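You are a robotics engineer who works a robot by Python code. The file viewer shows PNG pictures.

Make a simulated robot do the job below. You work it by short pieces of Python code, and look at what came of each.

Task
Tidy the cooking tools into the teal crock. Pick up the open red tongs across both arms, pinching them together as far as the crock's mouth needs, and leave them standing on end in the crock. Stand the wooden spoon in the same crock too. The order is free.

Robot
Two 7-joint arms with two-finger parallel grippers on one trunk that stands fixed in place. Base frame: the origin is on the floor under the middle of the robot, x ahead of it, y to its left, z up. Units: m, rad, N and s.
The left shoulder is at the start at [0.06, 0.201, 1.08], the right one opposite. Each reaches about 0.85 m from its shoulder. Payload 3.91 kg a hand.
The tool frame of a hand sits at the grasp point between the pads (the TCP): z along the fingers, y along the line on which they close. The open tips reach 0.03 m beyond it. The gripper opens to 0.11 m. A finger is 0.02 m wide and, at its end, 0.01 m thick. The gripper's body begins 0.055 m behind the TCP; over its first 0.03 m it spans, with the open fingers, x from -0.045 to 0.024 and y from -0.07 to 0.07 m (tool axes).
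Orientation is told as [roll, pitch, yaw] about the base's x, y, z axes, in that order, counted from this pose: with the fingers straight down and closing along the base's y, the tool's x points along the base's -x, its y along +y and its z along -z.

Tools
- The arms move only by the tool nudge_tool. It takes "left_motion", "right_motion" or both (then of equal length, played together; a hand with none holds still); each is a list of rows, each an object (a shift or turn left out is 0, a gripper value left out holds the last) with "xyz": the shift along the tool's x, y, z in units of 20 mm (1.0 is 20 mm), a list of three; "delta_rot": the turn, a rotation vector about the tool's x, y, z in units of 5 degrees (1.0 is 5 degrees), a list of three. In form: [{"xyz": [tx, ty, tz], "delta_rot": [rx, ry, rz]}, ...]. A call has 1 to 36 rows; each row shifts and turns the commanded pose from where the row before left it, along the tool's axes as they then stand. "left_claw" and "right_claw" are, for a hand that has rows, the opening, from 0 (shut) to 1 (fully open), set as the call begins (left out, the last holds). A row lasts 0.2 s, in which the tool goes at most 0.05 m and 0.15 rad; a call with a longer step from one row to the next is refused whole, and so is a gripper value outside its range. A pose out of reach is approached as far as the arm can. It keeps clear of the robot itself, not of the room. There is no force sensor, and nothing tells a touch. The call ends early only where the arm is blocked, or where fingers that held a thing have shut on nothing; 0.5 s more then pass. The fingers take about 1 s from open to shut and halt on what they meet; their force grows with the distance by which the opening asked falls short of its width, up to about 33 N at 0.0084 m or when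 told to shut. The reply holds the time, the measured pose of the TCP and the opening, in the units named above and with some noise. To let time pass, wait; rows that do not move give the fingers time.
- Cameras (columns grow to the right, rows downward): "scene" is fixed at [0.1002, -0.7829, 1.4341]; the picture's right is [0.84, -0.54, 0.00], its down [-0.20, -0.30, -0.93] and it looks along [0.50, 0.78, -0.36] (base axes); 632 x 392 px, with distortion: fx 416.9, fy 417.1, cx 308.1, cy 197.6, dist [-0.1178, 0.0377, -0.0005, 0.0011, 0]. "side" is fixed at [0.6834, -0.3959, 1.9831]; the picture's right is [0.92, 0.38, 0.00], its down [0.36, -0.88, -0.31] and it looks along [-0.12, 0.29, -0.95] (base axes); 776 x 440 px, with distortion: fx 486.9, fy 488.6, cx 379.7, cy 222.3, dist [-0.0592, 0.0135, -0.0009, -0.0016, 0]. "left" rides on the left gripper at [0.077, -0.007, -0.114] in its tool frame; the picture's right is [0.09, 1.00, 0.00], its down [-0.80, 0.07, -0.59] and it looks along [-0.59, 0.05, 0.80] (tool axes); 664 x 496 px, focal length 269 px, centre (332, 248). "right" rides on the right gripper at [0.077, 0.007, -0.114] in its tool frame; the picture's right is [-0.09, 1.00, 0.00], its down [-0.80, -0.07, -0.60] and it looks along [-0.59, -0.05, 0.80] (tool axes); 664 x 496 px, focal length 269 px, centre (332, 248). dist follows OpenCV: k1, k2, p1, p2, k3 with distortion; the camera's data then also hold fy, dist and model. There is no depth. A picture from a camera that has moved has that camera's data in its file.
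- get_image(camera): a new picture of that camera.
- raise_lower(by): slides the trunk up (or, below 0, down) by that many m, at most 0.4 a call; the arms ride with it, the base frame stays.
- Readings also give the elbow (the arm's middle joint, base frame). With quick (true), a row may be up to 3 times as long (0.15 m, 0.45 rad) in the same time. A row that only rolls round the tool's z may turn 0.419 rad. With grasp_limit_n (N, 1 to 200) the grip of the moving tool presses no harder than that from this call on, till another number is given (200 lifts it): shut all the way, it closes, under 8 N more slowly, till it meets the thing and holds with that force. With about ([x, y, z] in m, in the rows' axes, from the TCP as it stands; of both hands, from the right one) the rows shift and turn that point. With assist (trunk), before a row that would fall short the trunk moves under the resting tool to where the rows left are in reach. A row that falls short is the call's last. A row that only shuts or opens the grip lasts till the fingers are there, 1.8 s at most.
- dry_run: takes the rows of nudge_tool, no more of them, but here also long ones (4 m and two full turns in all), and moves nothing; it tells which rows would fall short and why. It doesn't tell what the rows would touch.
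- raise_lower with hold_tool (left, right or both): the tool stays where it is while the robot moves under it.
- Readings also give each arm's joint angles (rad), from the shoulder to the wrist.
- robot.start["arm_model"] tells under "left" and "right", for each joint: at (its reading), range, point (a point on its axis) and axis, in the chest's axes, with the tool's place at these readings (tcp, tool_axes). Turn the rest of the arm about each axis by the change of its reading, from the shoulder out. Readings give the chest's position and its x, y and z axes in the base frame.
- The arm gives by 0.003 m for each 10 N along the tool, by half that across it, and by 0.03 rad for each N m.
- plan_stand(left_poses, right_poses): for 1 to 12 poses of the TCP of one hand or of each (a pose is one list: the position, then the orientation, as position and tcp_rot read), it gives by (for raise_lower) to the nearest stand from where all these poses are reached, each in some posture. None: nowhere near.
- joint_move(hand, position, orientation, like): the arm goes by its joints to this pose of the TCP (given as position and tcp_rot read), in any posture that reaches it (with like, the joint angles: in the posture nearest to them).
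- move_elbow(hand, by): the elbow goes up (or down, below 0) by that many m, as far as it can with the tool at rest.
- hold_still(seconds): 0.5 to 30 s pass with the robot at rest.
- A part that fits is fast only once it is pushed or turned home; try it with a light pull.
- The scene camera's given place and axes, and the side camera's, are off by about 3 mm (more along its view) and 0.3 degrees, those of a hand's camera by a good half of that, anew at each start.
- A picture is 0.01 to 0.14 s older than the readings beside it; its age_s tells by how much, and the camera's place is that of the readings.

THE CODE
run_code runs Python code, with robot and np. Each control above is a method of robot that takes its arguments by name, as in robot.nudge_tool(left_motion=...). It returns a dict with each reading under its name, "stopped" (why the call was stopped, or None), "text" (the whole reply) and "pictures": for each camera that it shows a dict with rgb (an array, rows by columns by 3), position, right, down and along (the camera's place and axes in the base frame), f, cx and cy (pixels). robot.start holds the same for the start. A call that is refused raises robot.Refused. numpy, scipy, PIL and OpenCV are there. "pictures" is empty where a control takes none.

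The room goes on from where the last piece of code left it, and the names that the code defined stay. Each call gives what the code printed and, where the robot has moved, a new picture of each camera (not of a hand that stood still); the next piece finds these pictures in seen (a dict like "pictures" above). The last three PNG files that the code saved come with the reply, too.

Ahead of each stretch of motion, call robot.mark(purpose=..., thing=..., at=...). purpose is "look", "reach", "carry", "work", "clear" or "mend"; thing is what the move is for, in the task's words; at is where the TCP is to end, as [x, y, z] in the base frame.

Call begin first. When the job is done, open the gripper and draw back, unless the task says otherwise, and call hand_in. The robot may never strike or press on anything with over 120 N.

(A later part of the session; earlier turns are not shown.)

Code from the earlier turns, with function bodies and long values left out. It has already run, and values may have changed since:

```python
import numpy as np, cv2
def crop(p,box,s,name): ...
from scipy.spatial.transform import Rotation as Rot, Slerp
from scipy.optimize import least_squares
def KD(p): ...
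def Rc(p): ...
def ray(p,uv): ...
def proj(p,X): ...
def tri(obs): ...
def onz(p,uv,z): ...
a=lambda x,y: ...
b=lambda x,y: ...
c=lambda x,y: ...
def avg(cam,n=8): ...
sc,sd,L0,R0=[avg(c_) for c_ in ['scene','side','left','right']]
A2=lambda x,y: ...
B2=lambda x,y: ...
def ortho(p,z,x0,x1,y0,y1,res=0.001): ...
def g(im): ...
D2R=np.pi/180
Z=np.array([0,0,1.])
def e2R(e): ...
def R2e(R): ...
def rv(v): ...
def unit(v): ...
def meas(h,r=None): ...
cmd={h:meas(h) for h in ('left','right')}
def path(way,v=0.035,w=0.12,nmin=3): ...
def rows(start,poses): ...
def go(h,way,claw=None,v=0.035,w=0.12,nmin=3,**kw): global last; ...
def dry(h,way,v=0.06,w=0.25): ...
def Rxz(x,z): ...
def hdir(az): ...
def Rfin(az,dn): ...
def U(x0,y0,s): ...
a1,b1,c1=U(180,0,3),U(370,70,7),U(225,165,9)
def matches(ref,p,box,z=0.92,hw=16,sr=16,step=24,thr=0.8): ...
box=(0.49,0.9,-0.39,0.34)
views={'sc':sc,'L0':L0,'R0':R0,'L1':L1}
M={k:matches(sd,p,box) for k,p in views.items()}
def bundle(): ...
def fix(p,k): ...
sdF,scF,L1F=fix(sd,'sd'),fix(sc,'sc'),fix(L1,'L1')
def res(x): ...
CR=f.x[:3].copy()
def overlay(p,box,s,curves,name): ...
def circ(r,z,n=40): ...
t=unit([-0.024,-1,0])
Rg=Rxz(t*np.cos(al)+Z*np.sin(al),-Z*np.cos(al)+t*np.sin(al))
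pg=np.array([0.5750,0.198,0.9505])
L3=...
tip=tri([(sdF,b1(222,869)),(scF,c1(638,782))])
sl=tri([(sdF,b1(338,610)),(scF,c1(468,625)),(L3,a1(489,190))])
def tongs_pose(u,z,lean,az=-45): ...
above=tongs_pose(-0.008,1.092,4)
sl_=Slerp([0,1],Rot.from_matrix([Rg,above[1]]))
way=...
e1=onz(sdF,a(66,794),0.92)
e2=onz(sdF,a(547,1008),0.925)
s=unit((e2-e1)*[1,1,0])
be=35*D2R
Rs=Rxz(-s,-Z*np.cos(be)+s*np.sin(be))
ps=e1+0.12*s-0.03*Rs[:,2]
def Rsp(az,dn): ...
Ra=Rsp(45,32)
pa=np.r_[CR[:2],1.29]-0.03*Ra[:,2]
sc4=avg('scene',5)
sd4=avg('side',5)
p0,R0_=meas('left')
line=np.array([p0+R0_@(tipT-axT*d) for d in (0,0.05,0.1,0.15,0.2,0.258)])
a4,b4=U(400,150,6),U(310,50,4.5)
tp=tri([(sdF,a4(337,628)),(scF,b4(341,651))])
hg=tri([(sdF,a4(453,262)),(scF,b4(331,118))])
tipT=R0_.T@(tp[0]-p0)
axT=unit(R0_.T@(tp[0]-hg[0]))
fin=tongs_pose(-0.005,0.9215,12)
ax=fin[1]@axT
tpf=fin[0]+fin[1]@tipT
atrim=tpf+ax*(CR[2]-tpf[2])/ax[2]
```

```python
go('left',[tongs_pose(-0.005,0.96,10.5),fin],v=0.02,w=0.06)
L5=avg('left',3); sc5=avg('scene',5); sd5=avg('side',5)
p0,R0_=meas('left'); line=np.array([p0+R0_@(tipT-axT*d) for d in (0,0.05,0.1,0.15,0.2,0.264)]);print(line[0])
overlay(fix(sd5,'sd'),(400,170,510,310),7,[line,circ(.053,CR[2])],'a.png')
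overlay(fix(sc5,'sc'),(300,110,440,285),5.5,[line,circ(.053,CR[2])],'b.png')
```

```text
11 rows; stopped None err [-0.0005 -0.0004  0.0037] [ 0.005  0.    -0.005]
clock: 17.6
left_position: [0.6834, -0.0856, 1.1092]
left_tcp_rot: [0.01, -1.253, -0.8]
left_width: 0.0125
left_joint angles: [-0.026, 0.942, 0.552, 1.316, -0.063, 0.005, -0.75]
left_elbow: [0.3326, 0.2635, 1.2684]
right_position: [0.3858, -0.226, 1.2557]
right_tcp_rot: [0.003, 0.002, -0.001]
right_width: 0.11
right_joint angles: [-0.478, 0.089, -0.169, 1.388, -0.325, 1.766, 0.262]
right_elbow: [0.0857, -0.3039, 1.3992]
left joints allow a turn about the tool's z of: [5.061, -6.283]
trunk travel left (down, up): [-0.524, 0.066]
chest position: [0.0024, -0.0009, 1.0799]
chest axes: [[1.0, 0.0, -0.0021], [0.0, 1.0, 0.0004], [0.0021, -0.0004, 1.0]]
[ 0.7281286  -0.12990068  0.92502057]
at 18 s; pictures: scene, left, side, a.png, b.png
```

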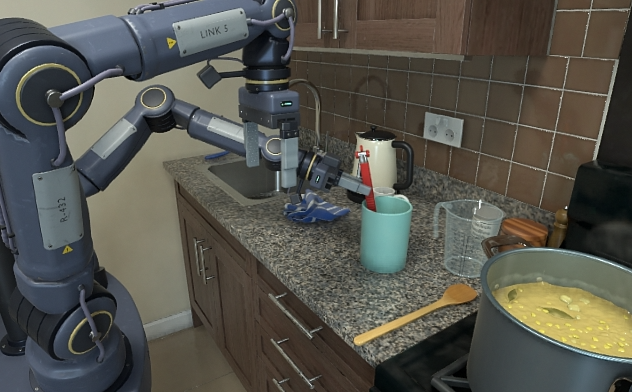

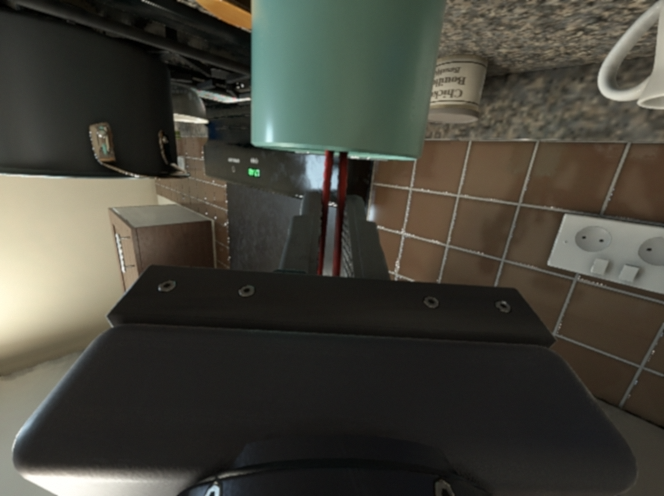

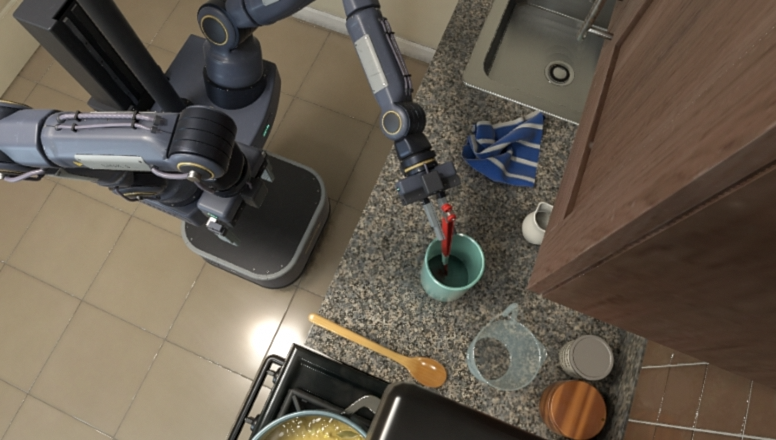

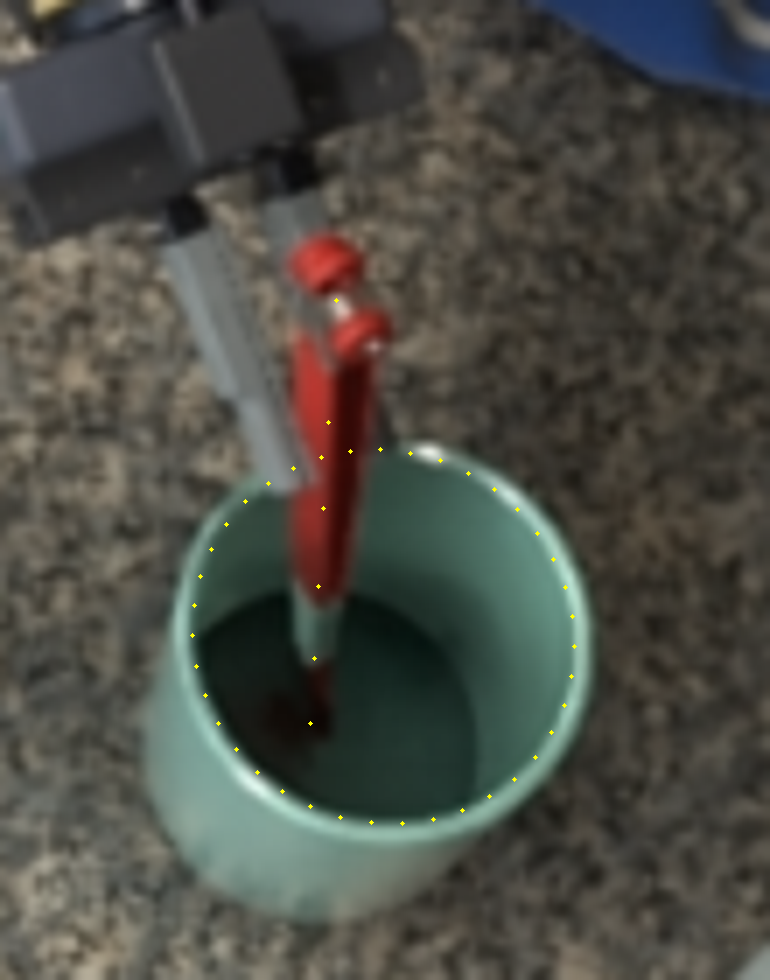

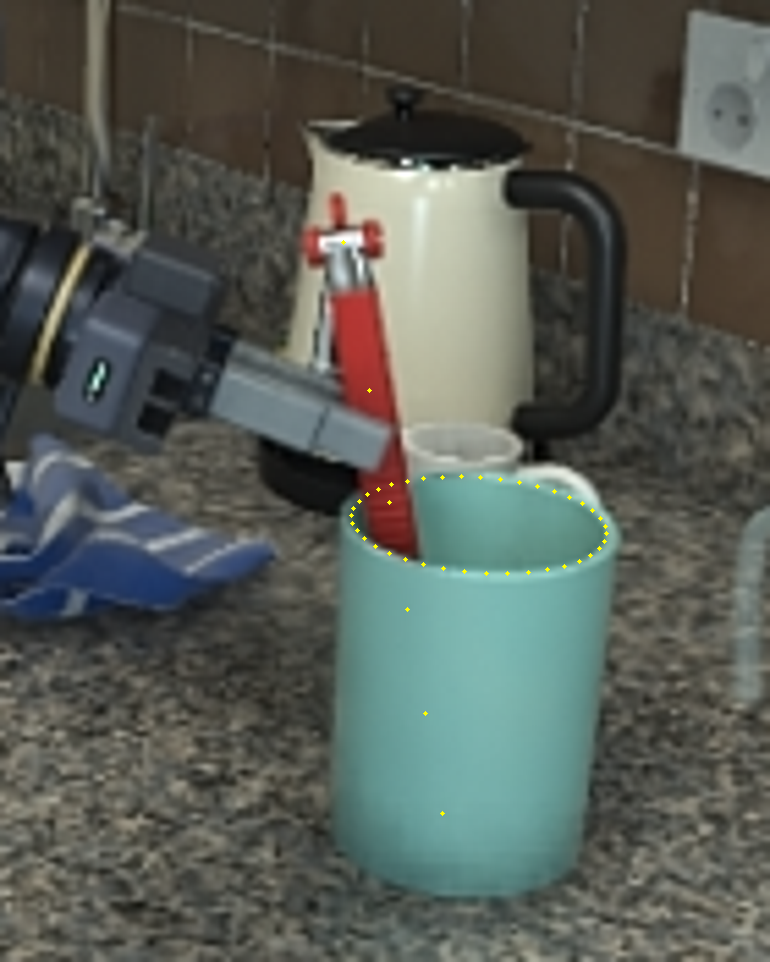

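```python
Lpark=np.array([0.53,0.08,1.19])
robot.mark(purpose='clear',thing='red tongs',at=Lpark.tolist())
last=robot.nudge_tool(left_motion=[{}],left_claw=0.62); print(last['text'])
sc6=avg('scene',4); sd6=avg('side',4)
overlay(fix(sd6,'sd'),(400,170,510,310),7,[circ(.053,CR[2])],'a.png')
overlay(fix(sc6,'sc'),(300,110,440,285),5.5,[circ(.053,CR[2])],'b.png')
```

```text
clock: 18.6
left_position: [0.6832, -0.0852, 1.1091]
left_tcp_rot: [0.017, -1.255, -0.802]
left_width: 0.0679
left_joint angles: [-0.024, 0.942, 0.553, 1.319, -0.065, 0.0, -0.75]
left_elbow: [0.3359, 0.2599, 1.2679]
right_position: [0.3858, -0.2261, 1.2557]
right_tcp_rot: [0.003, 0.002, -0.001]
right_width: 0.11
right_joint angles: [-0.476, 0.089, -0.169, 1.388, -0.323, 1.766, 0.26]
right_elbow: [0.0857, -0.3039, 1.3992]
left joints allow a turn about the tool's z of: [5.061, -6.283]
trunk travel left (down, up): [-0.524, 0.066]
chest position: [0.0023, -0.0009, 1.0799]
chest axes: [[1.0, 0.0, -0.002], [0.0, 1.0, 0.0004], [0.002, -0.0004, 1.0]]
at 19 s; pictures: scene, left, side, a.png, b.png
```

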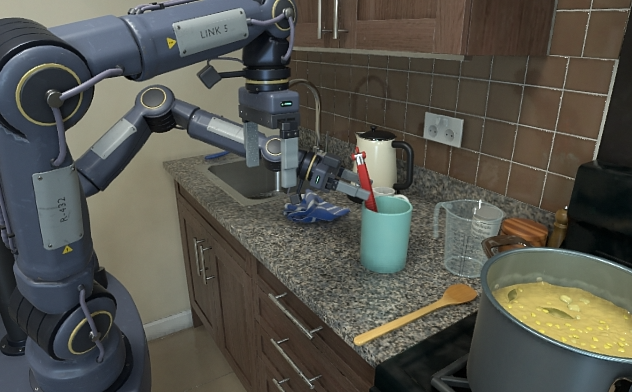

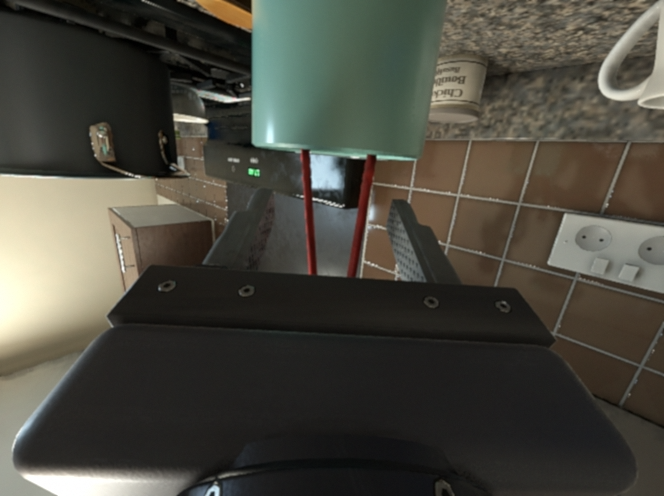

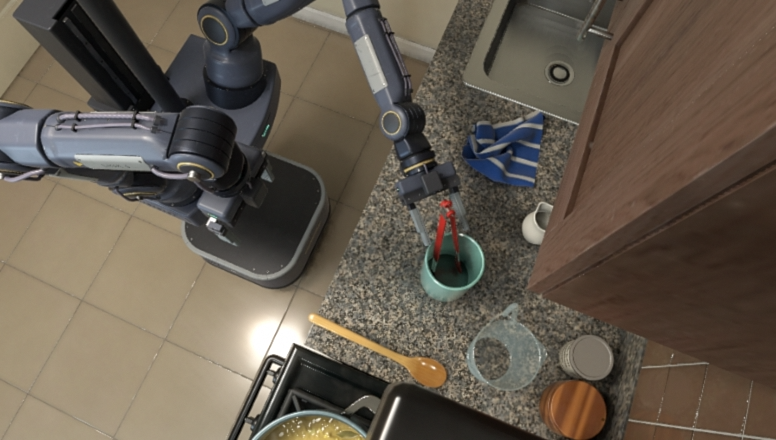

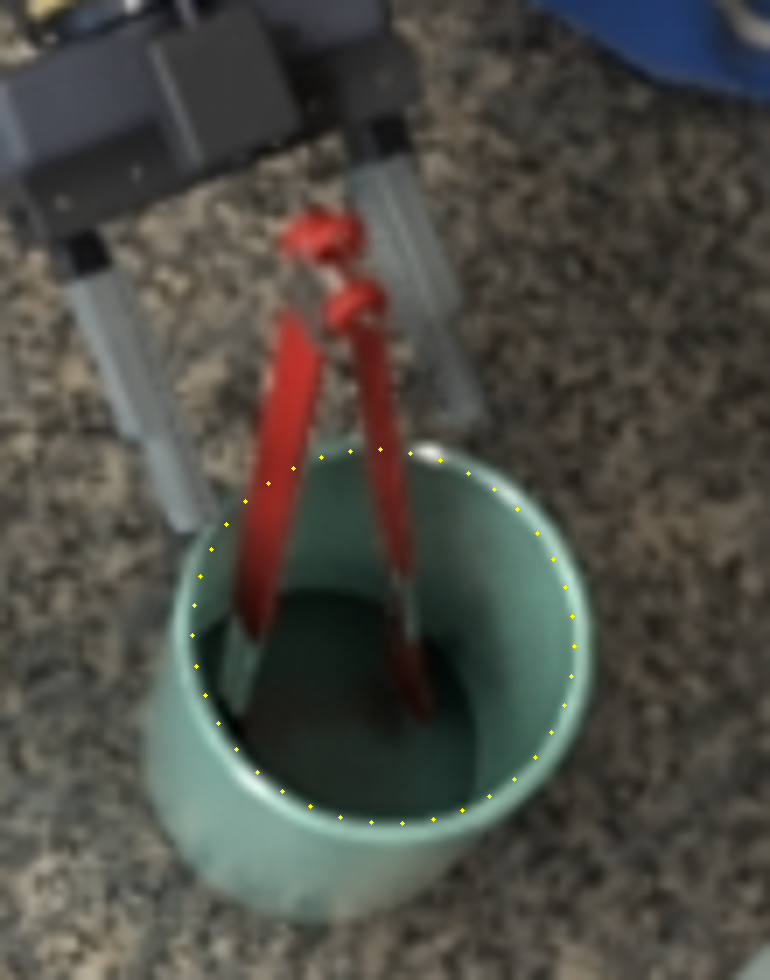

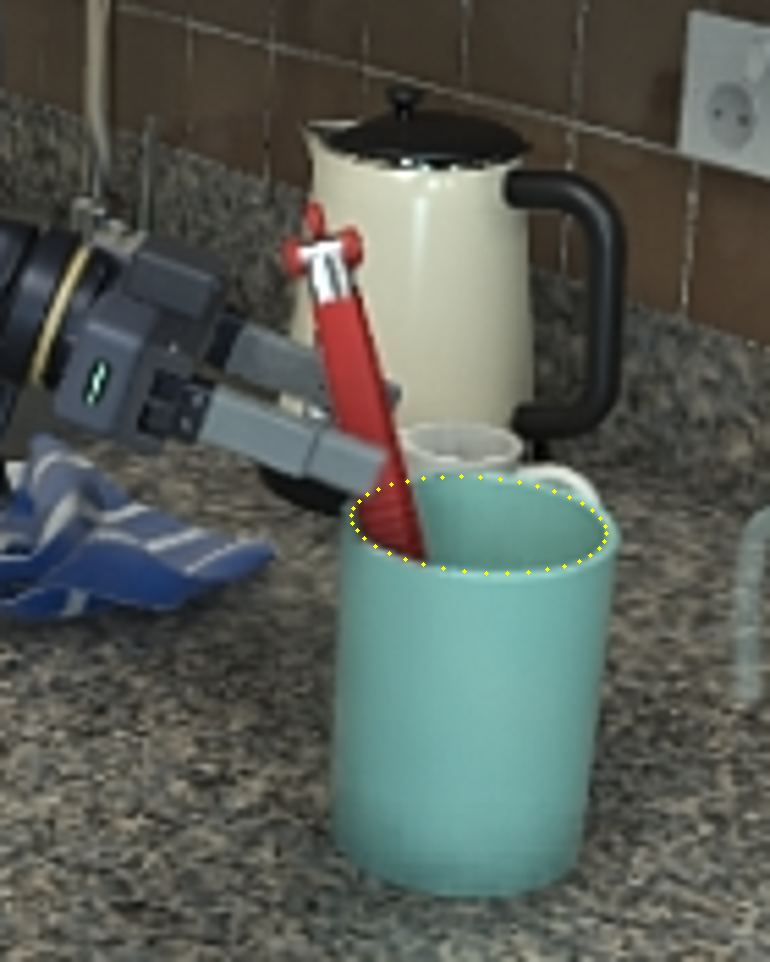

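```python
p,R=cmd['left']
go('left',[(p-0.07*R[:,2]+[0,0,0.004],R),(Lpark,Rfin(-45,48))],v=0.035)
be=20*D2R
Rs=Rxz(-s,-Z*np.cos(be)+s*np.sin(be))
cs=e2-0.19*s; cs[2]=0.9195
ps=cs-0.03*Rs[:,2]; print(ps)
robot.mark(purpose='reach',thing='wooden spoon',at=ps.round(3).tolist())
go('right',[(ps-0.07*Rs[:,2],Rs)],claw=0.5)
R1=avg('right',5); sc7=avg('scene',5); sd7=avg('side',5)
crop(R1,(180,0,480,330),3,'a.png'); crop(sc7,(340,240,500,360),7,'b.png')
```

```text
10 rows; stopped None err [-0.0016  0.0001  0.0027] [ 0.004 -0.005  0.002]
clock: 21.7
left_position: [0.5284, 0.0801, 1.1927]
left_tcp_rot: [0.008, -0.734, -0.789]
left_width: 0.0679
left_joint angles: [0.042, 0.278, 0.429, 1.592, -0.14, 0.759, -0.464]
left_elbow: [0.1509, 0.3162, 1.3826]
right_position: [0.3853, -0.2248, 1.255]
right_tcp_rot: [0.001, 0.002, -0.001]
right_width: 0.11
right_joint angles: [-0.476, 0.091, -0.169, 1.386, -0.323, 1.766, 0.26]
right_elbow: [0.0857, -0.3039, 1.3992]
left joints allow a turn about the tool's z of: [3.142, -3.84]
trunk travel left (down, up): [-0.524, 0.066]
chest position: [0.0015, -0.0009, 1.0809]
chest axes: [[1.0, 0.0, -0.0015], [0.0, 1.0, 0.0001], [0.0015, -0.0001, 1.0]]
[ 0.60894916 -0.33261154  0.94769078]
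12 rows; stopped None err [-0.0012  0.0017  0.001 ] [ 0.001 -0.004 -0.002]
clock: 25.3
left_position: [0.5284, 0.0799, 1.1928]
left_tcp_rot: [0.008, -0.734, -0.789]
left_width: 0.0679
left_joint angles: [0.042, 0.276, 0.429, 1.593, -0.138, 0.759, -0.464]
left_elbow: [0.1529, 0.3209, 1.3829]
right_position: [0.5838, -0.3305, 1.0145]
right_tcp_rot: [0.001, -0.353, -0.02]
right_width: 0.0546
right_joint angles: [-0.017, 0.546, -0.269, 1.457, -0.187, 0.74, -0.115]
right_elbow: [0.2329, -0.2955, 1.3517]
right joints allow a turn about the tool's z of: [3.84, -3.316]
trunk travel left (down, up): [-0.524, 0.066]
chest position: [0.002, -0.001, 1.0809]
chest axes: [[1.0, 0.0, -0.002], [0.0, 1.0, 0.0002], [0.002, -0.0002, 1.0]]
at 25 s; pictures: scene, right, left, side, a.png, b.png
```

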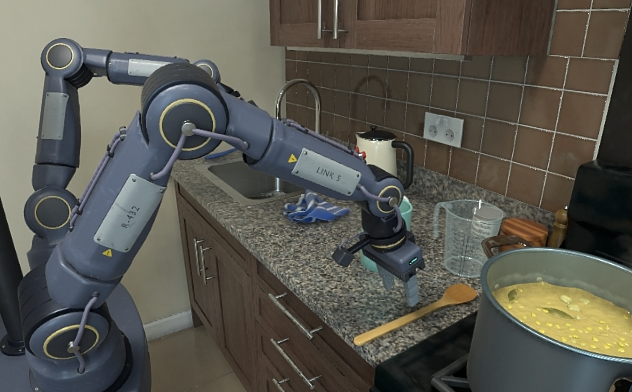

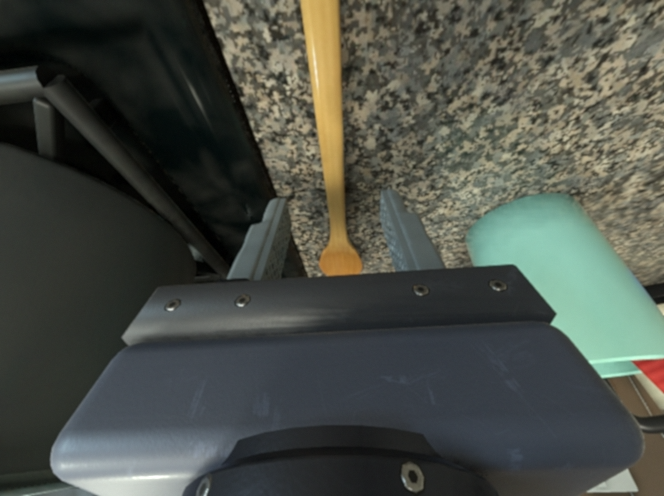

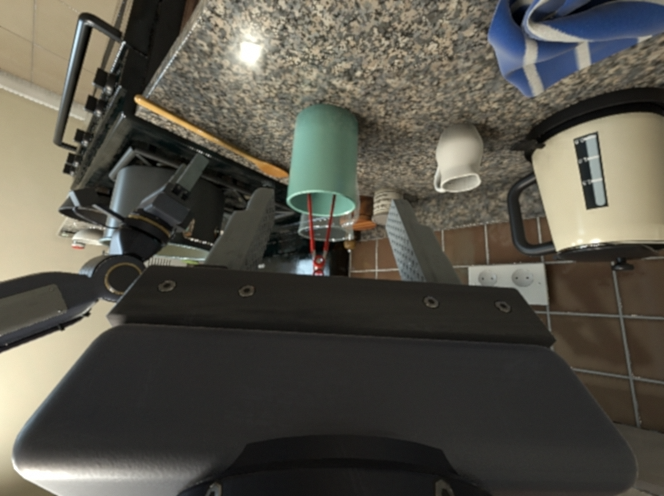

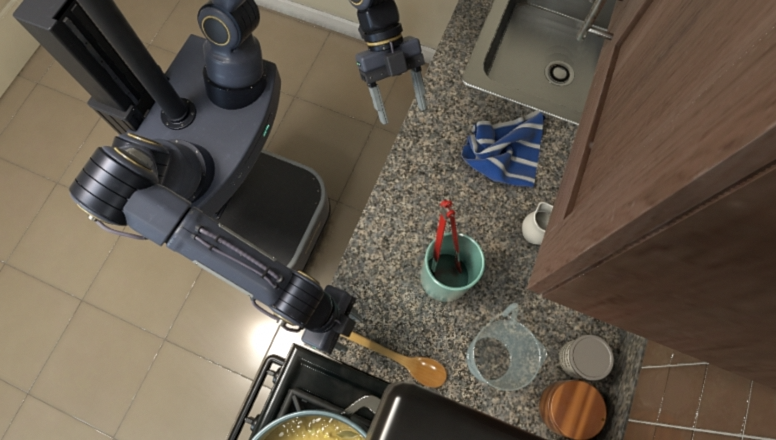

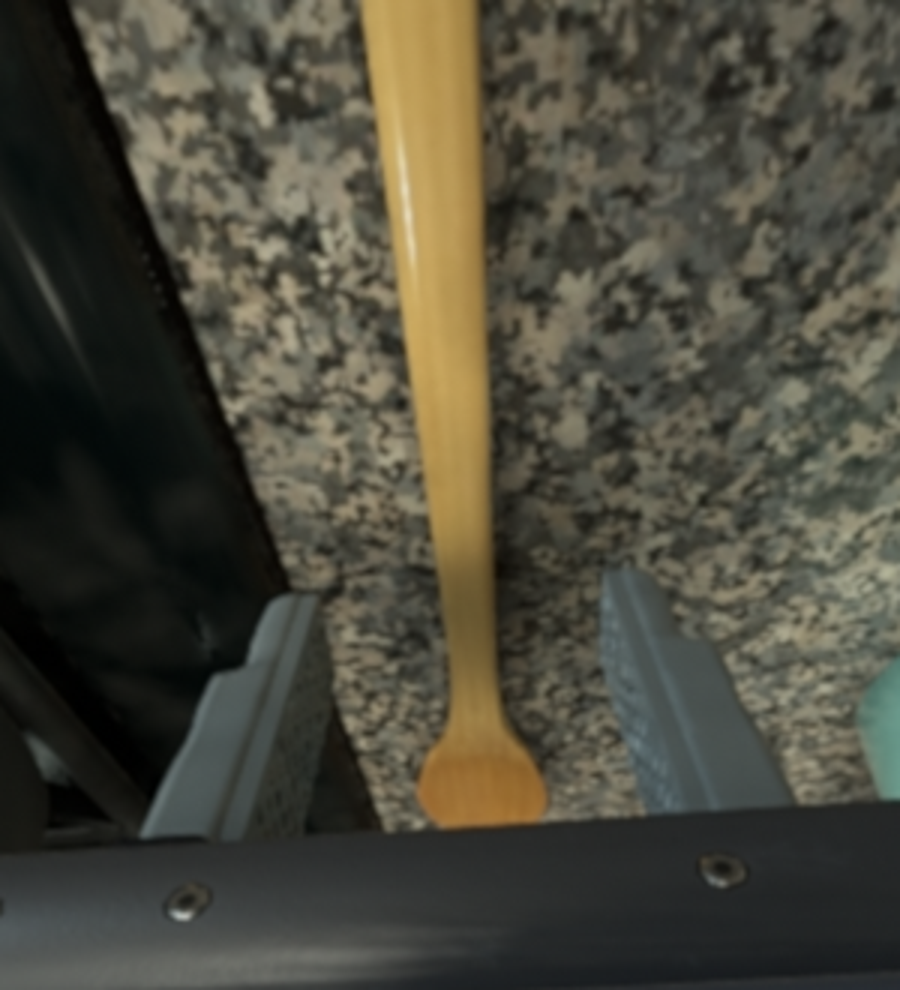

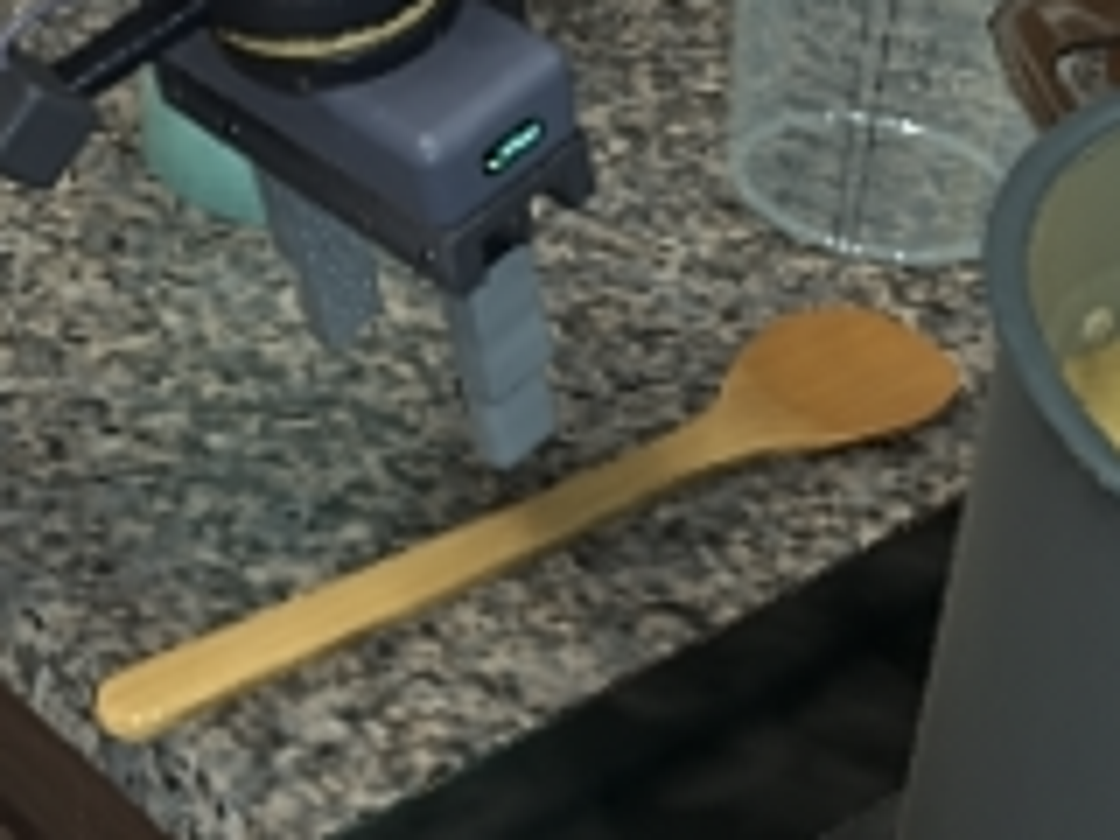

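```python
for l,r_ in (((361,10),(479,10)),((400,300),(487,295)),((437,560),(494,557)),((449,700),(499,697))):
    print(onz(R1,a1(*l),0.92).round(4),onz(R1,a1(*r_),0.92).round(4))
print('bowl',onz(R1,a1(418,795),0.926),onz(R1,a1(548,790),0.926))
views['R1']=R1; M['R1']=matches(sd,R1,(0.49,0.78,-0.40,-0.12),z=0.92,hw=12,sr=12,step=12)
L7=avg('left',4); views['L7']=L7; M['L7']=matches(sd,L7,box)
zc,corr=bundle()
sdF,scF,R1F,L7F=fix(sd,'sd'),fix(sc,'sc'),fix(R1,'R1'),fix(L7,'L7')
b7=U(340,240,7)
def ony(p,uv,y):
    o,d=ray(p,uv);return o+d*(y-o[1])/d[1]
for uv,y in (((120,703),-0.330),((480,552),-0.3325),((680,455),-0.334),((945,362),-0.336)): print(ony(scF,b7(*uv),y).round(4))
f=least_squares(res,[0.731,-0.137,1.07,0.058],diff_step=1e-3);print('rim',f.x)
crop(L7,(120,80,380,290),4.5,'a.png')
im=(255*(sd7['rgb']/255.)**0.55).astype(np.uint8); q=fix(sd7,'sd'); q['rgb']=im
overlay(q,(410,190,500,310),9,[circ(.053,CR[2]),circ(.05,0.924)],'b.png')
```

```text
[ 0.5149 -0.3367  0.92  ] [ 0.5171 -0.3173  0.92  ]
[ 0.5625 -0.3381  0.92  ] [ 0.5636 -0.3194  0.92  ]
[ 0.6381 -0.3396  0.92  ] [ 0.6391 -0.323   0.92  ]
[ 0.7068 -0.3439  0.92  ] [ 0.7075 -0.3257  0.92  ]
bowl [ 0.76332711 -0.36357327  0.926     ] [ 0.76744018 -0.30915977  0.926     ]
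z 0.9140435279658701 0.0011210761679154655 rms 0.7208257978749592
sd 0 [ 0.0003 -0.0023 -0.0036  0.005  -0.0004 -0.0011]
sc 184 [ 0.0016  0.0034 -0.0043 -0.0045  0.0023 -0.0003]
L0 110 [ 0.0011  0.0006  0.      0.0021  0.001  -0.0004]
R0 159 [-0.0003 -0.0013  0.001  -0.0008 -0.003   0.0006]
L1 43 [ 0.0008  0.0008  0.0006 -0.0008  0.      0.0005]
R1 284 [-0.0015 -0.0013  0.0013 -0.0005 -0.0002 -0.0002]
L7 150 [-0.0007  0.0008 -0.      0.001   0.0001  0.0011]
[ 0.4948 -0.33    0.9237]
[ 0.6213 -0.3325  0.9188]
[ 0.7016 -0.334   0.9198]
[ 0.8271 -0.336   0.9053]
rim [ 0.73279186 -0.13353575  1.06457842  0.05801686]
at 25 s; pictures: a.png, b.png
```

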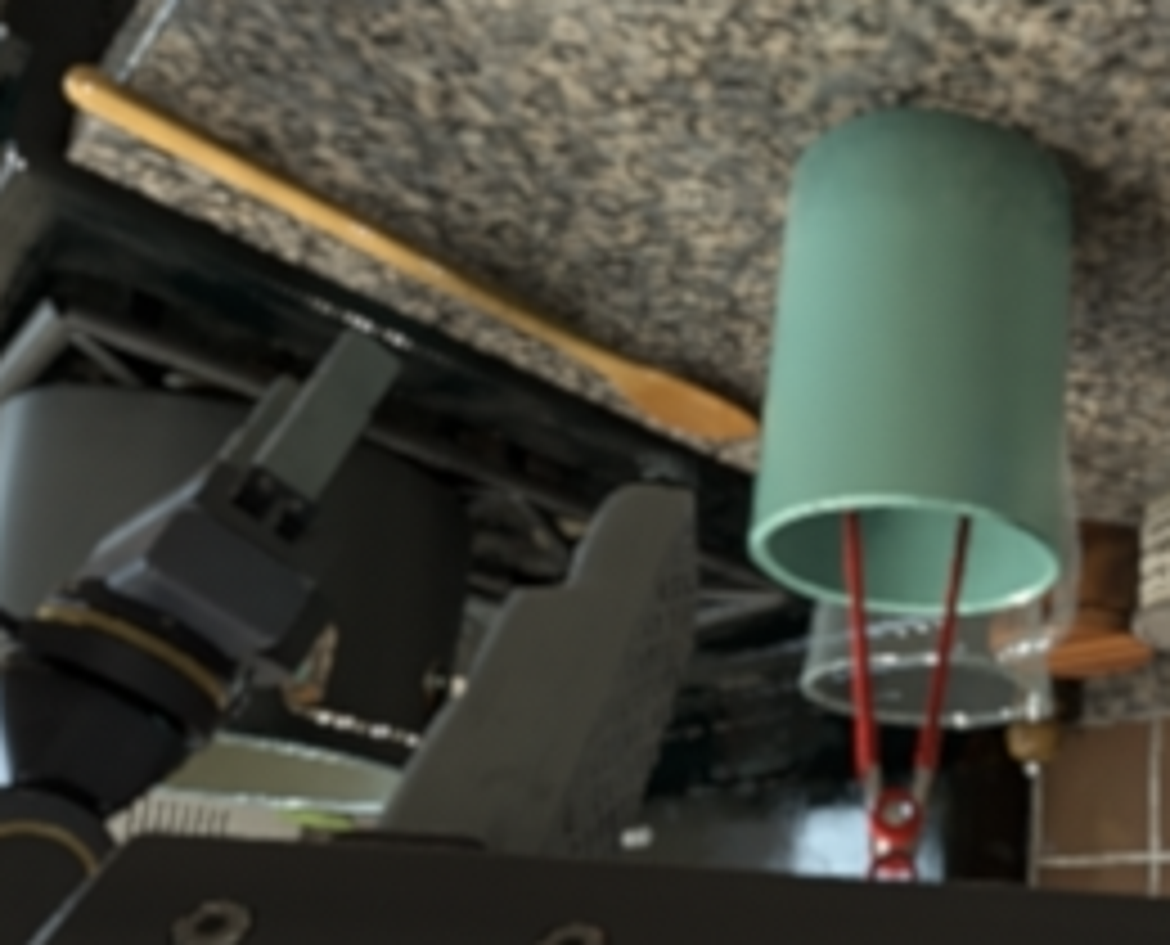

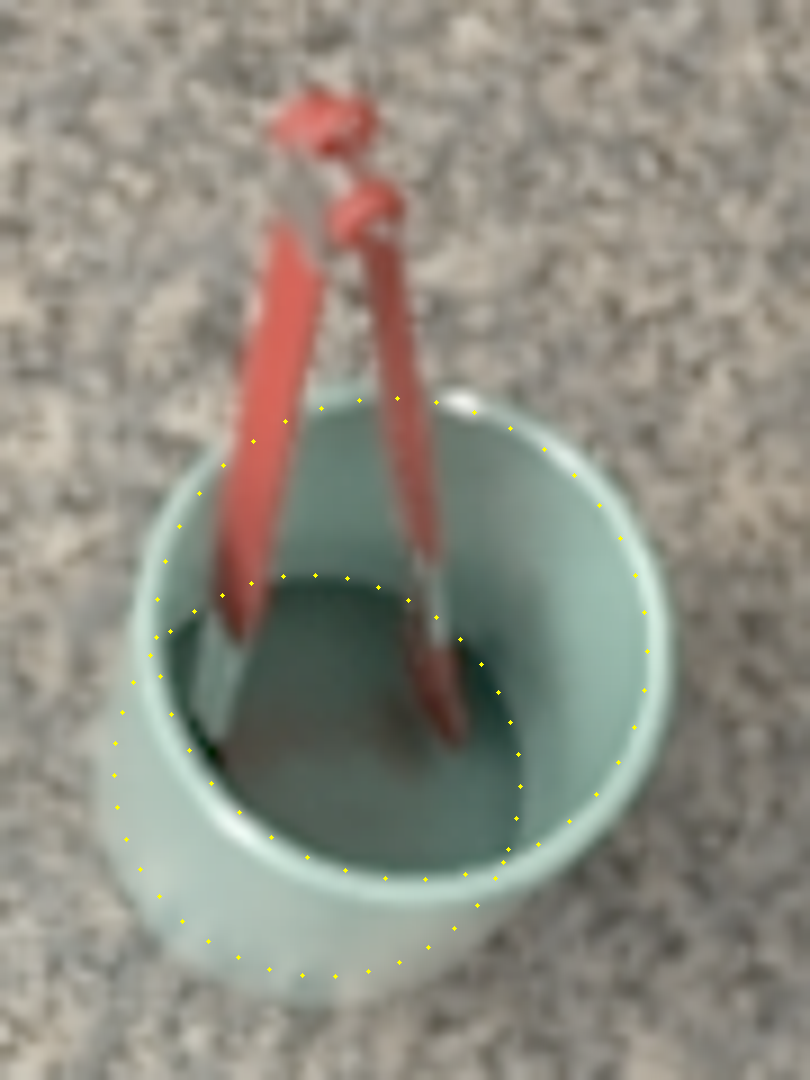

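```python
s=unit([1,-0.034,0]); Rs=Rxz(-s,-Z*np.cos(be)+s*np.sin(be))
ps=np.array([0.614,-0.3318,0.9455])
go('right',[(ps,Rs)],v=0.02)
if 0.9445<last['right_position'][2]<0.9482 and last['stopped'] is None:
    last=robot.nudge_tool(right_motion=[{}],right_claw=0.0); print(last['text'])
R2=avg('right',3); sc8=avg('scene',3); L8=avg('left',3)
crop(R2,(180,0,480,330),3,'a.png'); crop(sc8,(340,240,500,360),7,'b.png'); crop(L8,(120,80,320,220),5,'c.png')
```

```text
6 rows; stopped None err [-0.0014  0.0004  0.0015] [-0.003 -0.001  0.006]
clock: 26.8
left_position: [0.5283, 0.0799, 1.1928]
left_tcp_rot: [0.008, -0.734, -0.789]
left_width: 0.0679
left_joint angles: [0.042, 0.276, 0.431, 1.593, -0.138, 0.757, -0.464]
left_elbow: [0.1502, 0.315, 1.3823]
right_position: [0.6126, -0.3314, 0.947]
right_tcp_rot: [-0.003, -0.35, -0.027]
right_width: 0.0546
right_joint angles: [0.047, 0.723, -0.251, 1.386, -0.161, 0.628, -0.126]
right_elbow: [0.2819, -0.298, 1.3153]
right joints allow a turn about the tool's z of: [3.84, -3.316]
trunk travel left (down, up): [-0.524, 0.066]
chest position: [0.0027, 0.0003, 1.0804]
chest axes: [[1.0, 0.0, -0.0021], [0.0, 1.0, 0.0002], [0.0021, -0.0002, 1.0]]
clock: 27.9
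left_position: [0.5285, 0.0799, 1.1926]
left_tcp_rot: [0.008, -0.734, -0.789]
left_width: 0.0679
left_joint angles: [0.042, 0.276, 0.429, 1.593, -0.138, 0.759, -0.464]
left_elbow: [0.1513, 0.3172, 1.3825]
right_position: [0.613, -0.3314, 0.947]
right_tcp_rot: [-0.001, -0.35, -0.027]
right_width: 0.0186
right_joint angles: [0.049, 0.723, -0.25, 1.384, -0.159, 0.63, -0.129]
right_elbow: [0.2831, -0.2976, 1.3154]
right joints allow a turn about the tool's z of: [3.84, -3.316]
trunk travel left (down, up): [-0.524, 0.066]
chest position: [0.0027, 0.0003, 1.0803]
chest axes: [[1.0, 0.0, -0.0021], [0.0, 1.0, 0.0002], [0.0021, -0.0002, 1.0]]
at 28 s; pictures: scene, right, side, a.png, b.png, c.png
```

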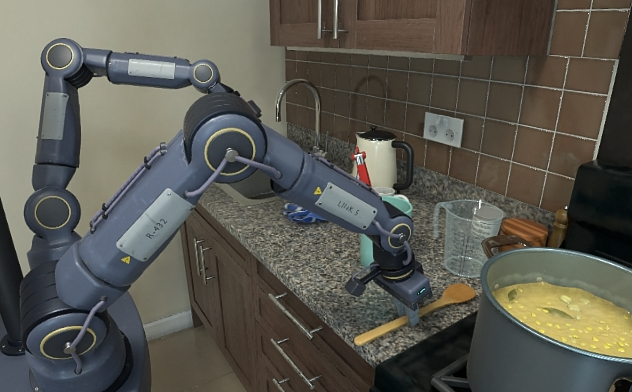

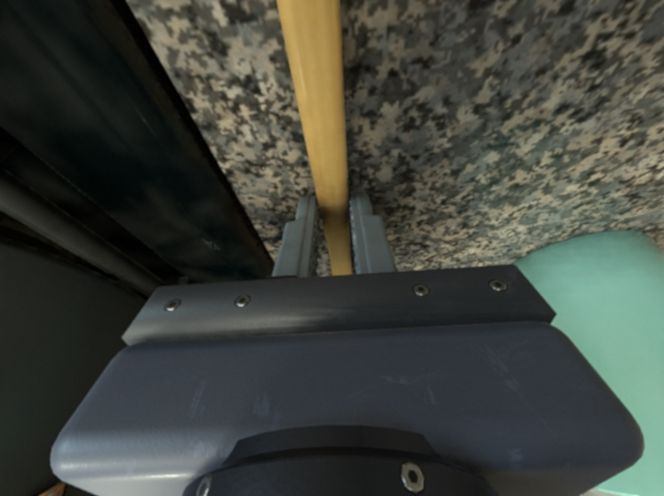

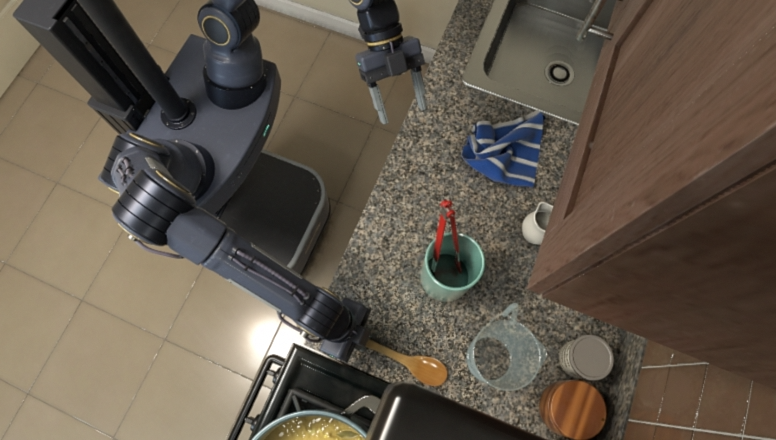

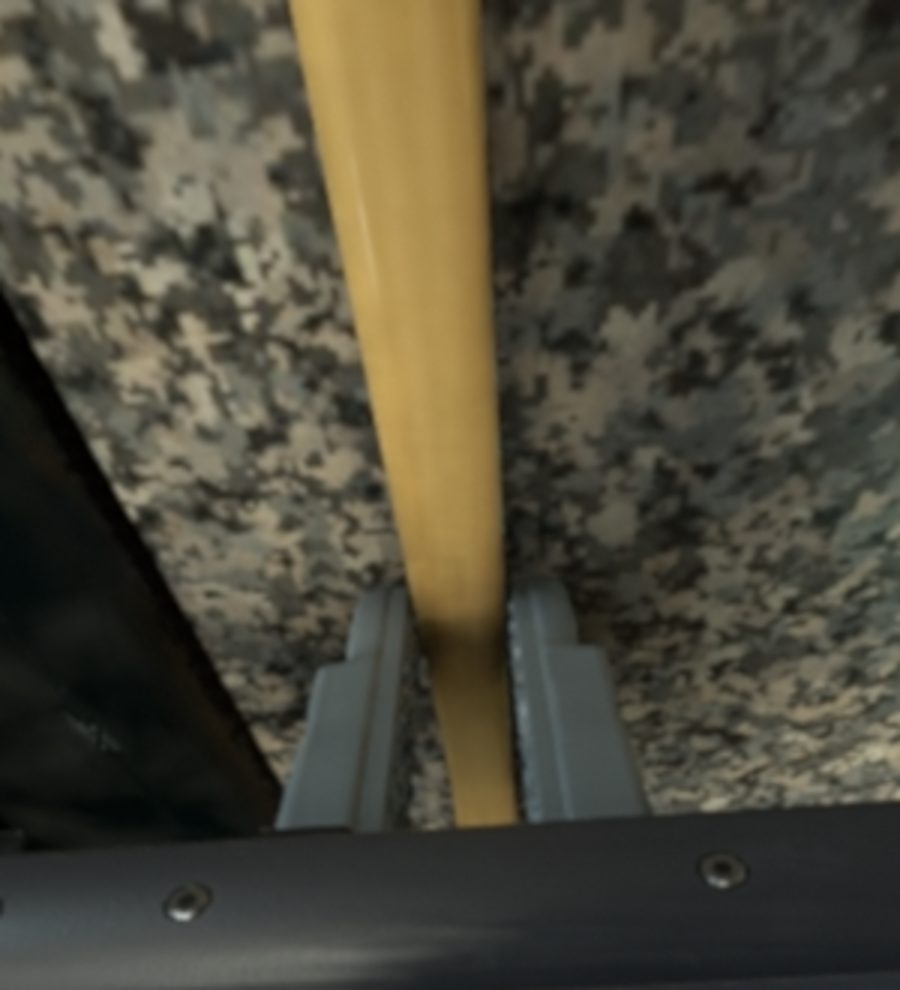

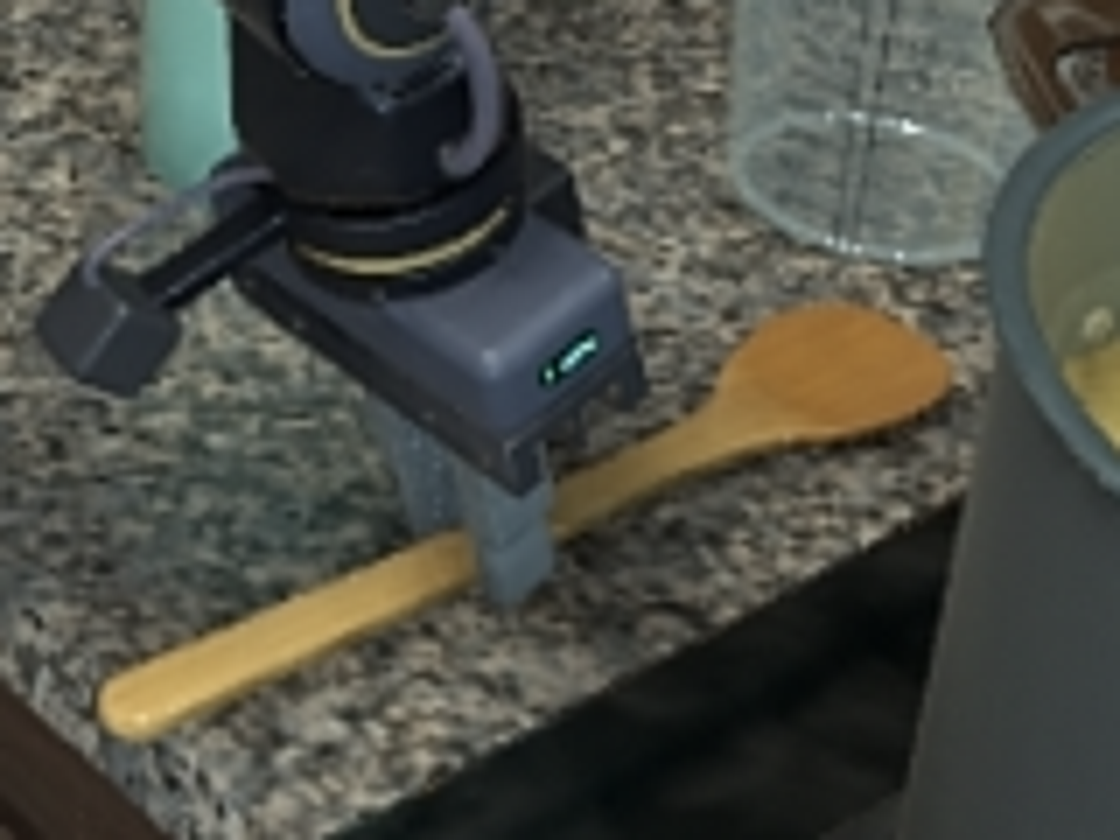

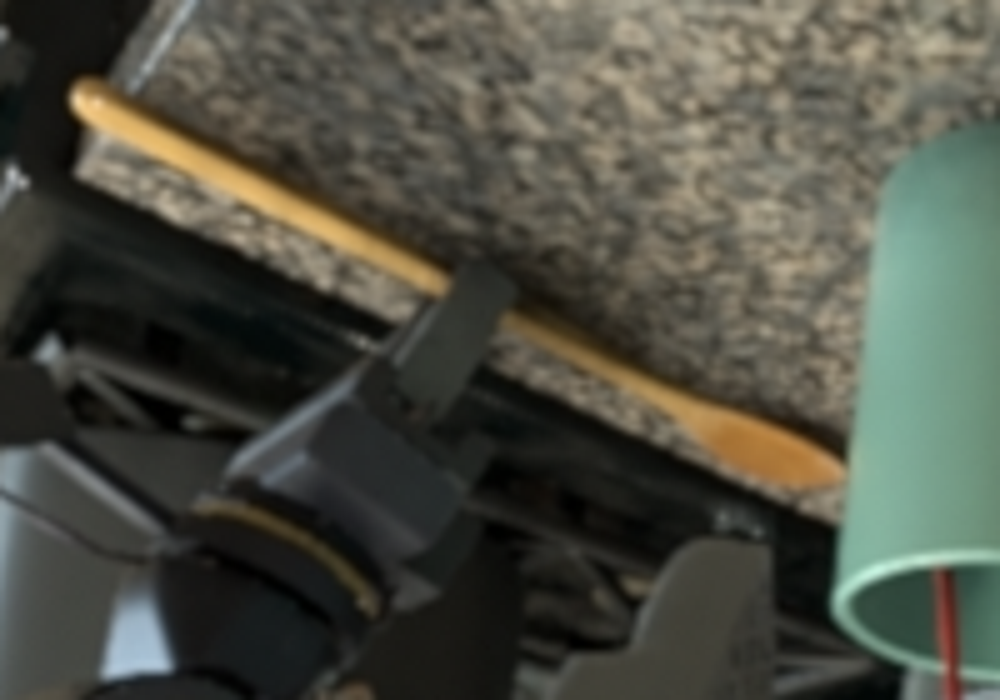

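```python
R0F=fix(R0,'R0')
def circfit(obs,x0):
    def r_(x):
        r=[];t_=np.linspace(0,2*np.pi,2880)
        for p,pts in obs:
            C=proj(p,np.c_[x[0]+x[3]*np.cos(t_),x[1]+x[3]*np.sin(t_),np.full_like(t_,x[2])])
            r+=[np.min(np.linalg.norm(C-uv,axis=1)) for uv in pts]
        return r
    f=least_squares(r_,x0,diff_step=1e-3);return f.x,np.abs(f.fun).max()
pot,e=circfit([(scF,[A2(1058,610),A2(1100,558),A2(1200,545),A2(1340,568),A2(1130,708),A2(1300,783)]),(sdF,[B2(510,872),B2(600,822),B2(690,838),B2(730,872)]),(R0F,[(14,310),(50,283),(100,288),(50,358)])],[0.6,-0.59,1.15,0.13]);print('pot',pot,e)
jug,e=circfit([(scF,[b(860,140),b(930,120),b(1040,135),b(1095,180),b(1010,200),b(910,180)]),(sdF,[a(637,925),a(680,835),a(760,802),a(850,850),a(860,1000),a(760,1050),a(670,1010)])],[0.87,-0.26,1.05,0.065]);print('jug',jug,e)
ph=[onz(sdF,B2(*u),pot[2]-0.01) for u in ((690,825),(715,800),(738,790),(760,795))];print(np.round(ph,3))
a9=U(410,190,9);b6=U(300,110,5.5);l7=U(120,80,4.5)
th=tri([(sdF,a9(345,170)),(scF,b6(321,252))]);print('tongs hinge',th)
tt=onz(sdF,a9(457,748),0.925); uv_=lambda X:(round((X-CR)@hdir(-45),4),round((X-CR)@hdir(45),4),round(X[2],3)); print('tip far',uv_(tt),'hinge',uv_(th[0]))
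p0,R0_=meas('right')
sT=R0_.T@(np.array([0.811,-0.3345,0.921])-p0); eT=R0_.T@(np.array([0.491,-0.328,0.922])-p0); saT=unit(sT-eT)
def spoon_pose(u,v,z,lean,side=0,az=45):
    R=rv(hdir(az)*side*D2R)@Rsp(az,20-lean); tp=np.r_[CR[:2],z]+u*hdir(-45)+v*hdir(45); return tp-R@sT,R
above=spoon_pose(0.014,0.002,1.092,3)
sl_=Slerp([0,1],Rot.from_matrix([Rs,above[1]]))
way=[(ps+[0,0.002,0.07],Rs),(np.array([0.62,-0.305,1.14]),sl_(0.17).as_matrix()),(np.array([0.645,-0.25,1.265]),sl_(0.52).as_matrix()),(np.array([0.692,-0.195,1.298]),sl_(0.86).as_matrix()),above]
def dcyl(X,c): 
    dr=np.maximum(np.linalg.norm(X[:,:2]-c[:2],axis=1)-c[3],0);dz=np.maximum(X[:,2]-c[2],0);return np.hypot(dr,dz).min().round(3)
for p,R in path([cmd['right']]+way,0.03,0.11):
    X=np.array([p+R@(sT-saT*d+[0,y,0]) for d,y in [(0,0),(.02,.022),(.02,-.022),(.045,.028),(.045,-.028),(.1,0),(.15,0),(.2,0),(.26,0),(.32,0)]])
    G=np.array([p+R@[x,y,z] for x in(-.045,.03) for y in(-.075,.075) for z in(-.055,-.11)])
    A=np.r_[X,G]
    print(p.round(3),X[0].round(3),'wr',(p-.205*R[:,2]).round(3),'pot',dcyl(A,pot),'ph',dcyl(A,np.array([0.69,-0.48,pot[2],0.045])),'jug',dcyl(A,jug+[0,0,0,.01]),'crock',dcyl(A,np.r_[CR,.058]),'tongs',np.linalg.norm(A-th[0],axis=1).min().round(3))
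dry('right',way+[spoon_pose(0.01,0.0,0.924,15)])
```

```text
pot [ 0.64790118 -0.60040933  1.11764223  0.12849473] 3.117385527801842
jug [ 0.88147923 -0.26327662  1.06603059  0.06338865] 1.3828465092044067
[[ 0.649 -0.464  1.108]
 [ 0.661 -0.437  1.108]
 [ 0.676 -0.423  1.108]
 [ 0.694 -0.419  1.108]]
tongs hinge (array([ 0.6843, -0.0822,  1.1766]), [array([-0.1, -0.4]), array([0.3, 0.1])])
tip far (np.float64(0.0076), np.float64(0.0343), np.float64(0.925)) hinge (np.float64(-0.0705), np.float64(0.0024), np.float64(1.177))
[ 0.614 -0.332  0.955] [ 0.812 -0.336  0.929] wr [ 0.544 -0.329  1.148] pot 0.065 ph 0.046 jug 0.027 crock 0.097 tongs 0.212
[ 0.614 -0.331  0.975] [ 0.812 -0.336  0.949] wr [ 0.544 -0.329  1.168] pot 0.065 ph 0.046 jug 0.027 crock 0.096 tongs 0.203
[ 0.614 -0.33   1.005] [ 0.812 -0.335  0.978] wr [ 0.544 -0.328  1.197] pot 0.066 ph 0.047 jug 0.026 crock 0.096 tongs 0.192
[ 0.614 -0.328  1.034] [ 0.812 -0.335  1.007] wr [ 0.545 -0.327  1.227] pot 0.067 ph 0.048 jug 0.026 crock 0.101 tongs 0.185
[ 0.615 -0.324  1.063] [ 0.812 -0.338  1.032] wr [ 0.55  -0.33   1.258] pot 0.068 ph 0.05 jug 0.028 crock 0.115 tongs 0.183
[ 0.616 -0.318  1.091] [ 0.811 -0.344  1.052] wr [ 0.556 -0.334  1.286] pot 0.073 ph 0.058 jug 0.03 crock 0.122 tongs 0.179
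[ 0.618 -0.312  1.114] [ 0.809 -0.348  1.067] wr [ 0.562 -0.339  1.309] pot 0.082 ph 0.07 jug 0.033 crock 0.125 tongs 0.181
[ 0.62  -0.306  1.135] [ 0.806 -0.352  1.079] wr [ 0.567 -0.344  1.33 ] pot 0.093 ph 0.082 jug 0.041 crock 0.13 tongs 0.177
[ 0.622 -0.3    1.157] [ 0.802 -0.354  1.091] wr [ 0.572 -0.349  1.35 ] pot 0.105 ph 0.086 jug 0.052 crock 0.135 tongs 0.177
[ 0.624 -0.293  1.177] [ 0.798 -0.355  1.101] wr [ 0.576 -0.354  1.367] pot 0.117 ph 0.087 jug 0.061 crock 0.141 tongs 0.182
[ 0.626 -0.287  1.195] [ 0.794 -0.354  1.109] wr [ 0.58  -0.358  1.381] pot 0.129 ph 0.089 jug 0.068 crock 0.145 tongs 0.189
[ 0.629 -0.281  1.211] [ 0.789 -0.353  1.116] wr [ 0.583 -0.362  1.393] pot 0.136 ph 0.092 jug 0.074 crock 0.148 tongs 0.191
[ 0.632 -0.274  1.226] [ 0.784 -0.35   1.121] wr [ 0.584 -0.366  1.403] pot 0.14 ph 0.096 jug 0.079 crock 0.151 tongs 0.185
[ 0.635 -0.268  1.24 ] [ 0.778 -0.345  1.124] wr [ 0.586 -0.369  1.41 ] pot 0.144 ph 0.101 jug 0.082 crock 0.153 tongs 0.179
[ 0.639 -0.261  1.251] [ 0.773 -0.339  1.125] wr [ 0.587 -0.372  1.415] pot 0.15 ph 0.106 jug 0.084 crock 0.153 tongs 0.175
[ 0.643 -0.254  1.261] [ 0.767 -0.332  1.125] wr [ 0.587 -0.374  1.418] pot 0.158 ph 0.114 jug 0.084 crock 0.147 tongs 0.171
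[ 0.647 -0.247  1.268] [ 0.761 -0.322  1.123] wr [ 0.588 -0.374  1.417] pot 0.167 ph 0.123 jug 0.083 crock 0.137 tongs 0.167
[ 0.652 -0.24   1.274] [ 0.756 -0.312  1.12 ] wr [ 0.588 -0.374  1.416] pot 0.178 ph 0.134 jug 0.081 crock 0.127 tongs 0.163
[ 0.657 -0.233  1.28 ] [ 0.752 -0.3    1.118] wr [ 0.587 -0.373  1.413] pot 0.189 ph 0.145 jug 0.08 crock 0.116 tongs 0.161
[ 0.663 -0.227  1.285] [ 0.748 -0.287  1.115] wr [ 0.587 -0.371  1.41 ] pot 0.2 ph 0.156 jug 0.079 crock 0.103 tongs 0.155
[ 0.669 -0.221  1.29 ] [ 0.745 -0.274  1.113] wr [ 0.586 -0.368  1.405] pot 0.212 ph 0.168 jug 0.079 crock 0.091 tongs 0.149
[ 0.675 -0.214  1.293] [ 0.742 -0.259  1.111] wr [ 0.584 -0.364  1.4  ] pot 0.226 ph 0.182 jug 0.08 crock 0.079 tongs 0.144
[ 0.681 -0.207  1.296] [ 0.74  -0.242  1.109] wr [ 0.583 -0.358  1.394] pot 0.241 ph 0.198 jug 0.082 crock 0.067 tongs 0.137
[ 0.688 -0.2    1.298] [ 0.739 -0.225  1.106] wr [ 0.582 -0.351  1.387] pot 0.252 ph 0.214 jug 0.085 crock 0.053 tongs 0.127
[ 0.694 -0.192  1.298] [ 0.738 -0.205  1.103] wr [ 0.58  -0.342  1.379] pot 0.246 ph 0.225 jug 0.089 crock 0.041 tongs 0.11
[ 0.701 -0.184  1.296] [ 0.739 -0.185  1.1  ] wr [ 0.579 -0.331  1.37 ] pot 0.241 ph 0.218 jug 0.091 crock 0.035 tongs 0.093
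[ 0.709 -0.175  1.293] [ 0.741 -0.164  1.096] wr [ 0.578 -0.319  1.359] pot 0.237 ph 0.212 jug 0.094 crock 0.031 tongs 0.079
[ 0.714 -0.169  1.29 ] [ 0.743 -0.149  1.093] wr [ 0.578 -0.31   1.352] pot 0.235 ph 0.209 jug 0.097 crock 0.029 tongs 0.072
[ 0.716 -0.166  1.288] [ 0.744 -0.142  1.092] wr [ 0.578 -0.305  1.348] pot 0.234 ph 0.207 jug 0.099 crock 0.027 tongs 0.069
18 every row is in reach
at 28 s; pictures: scene, side
```

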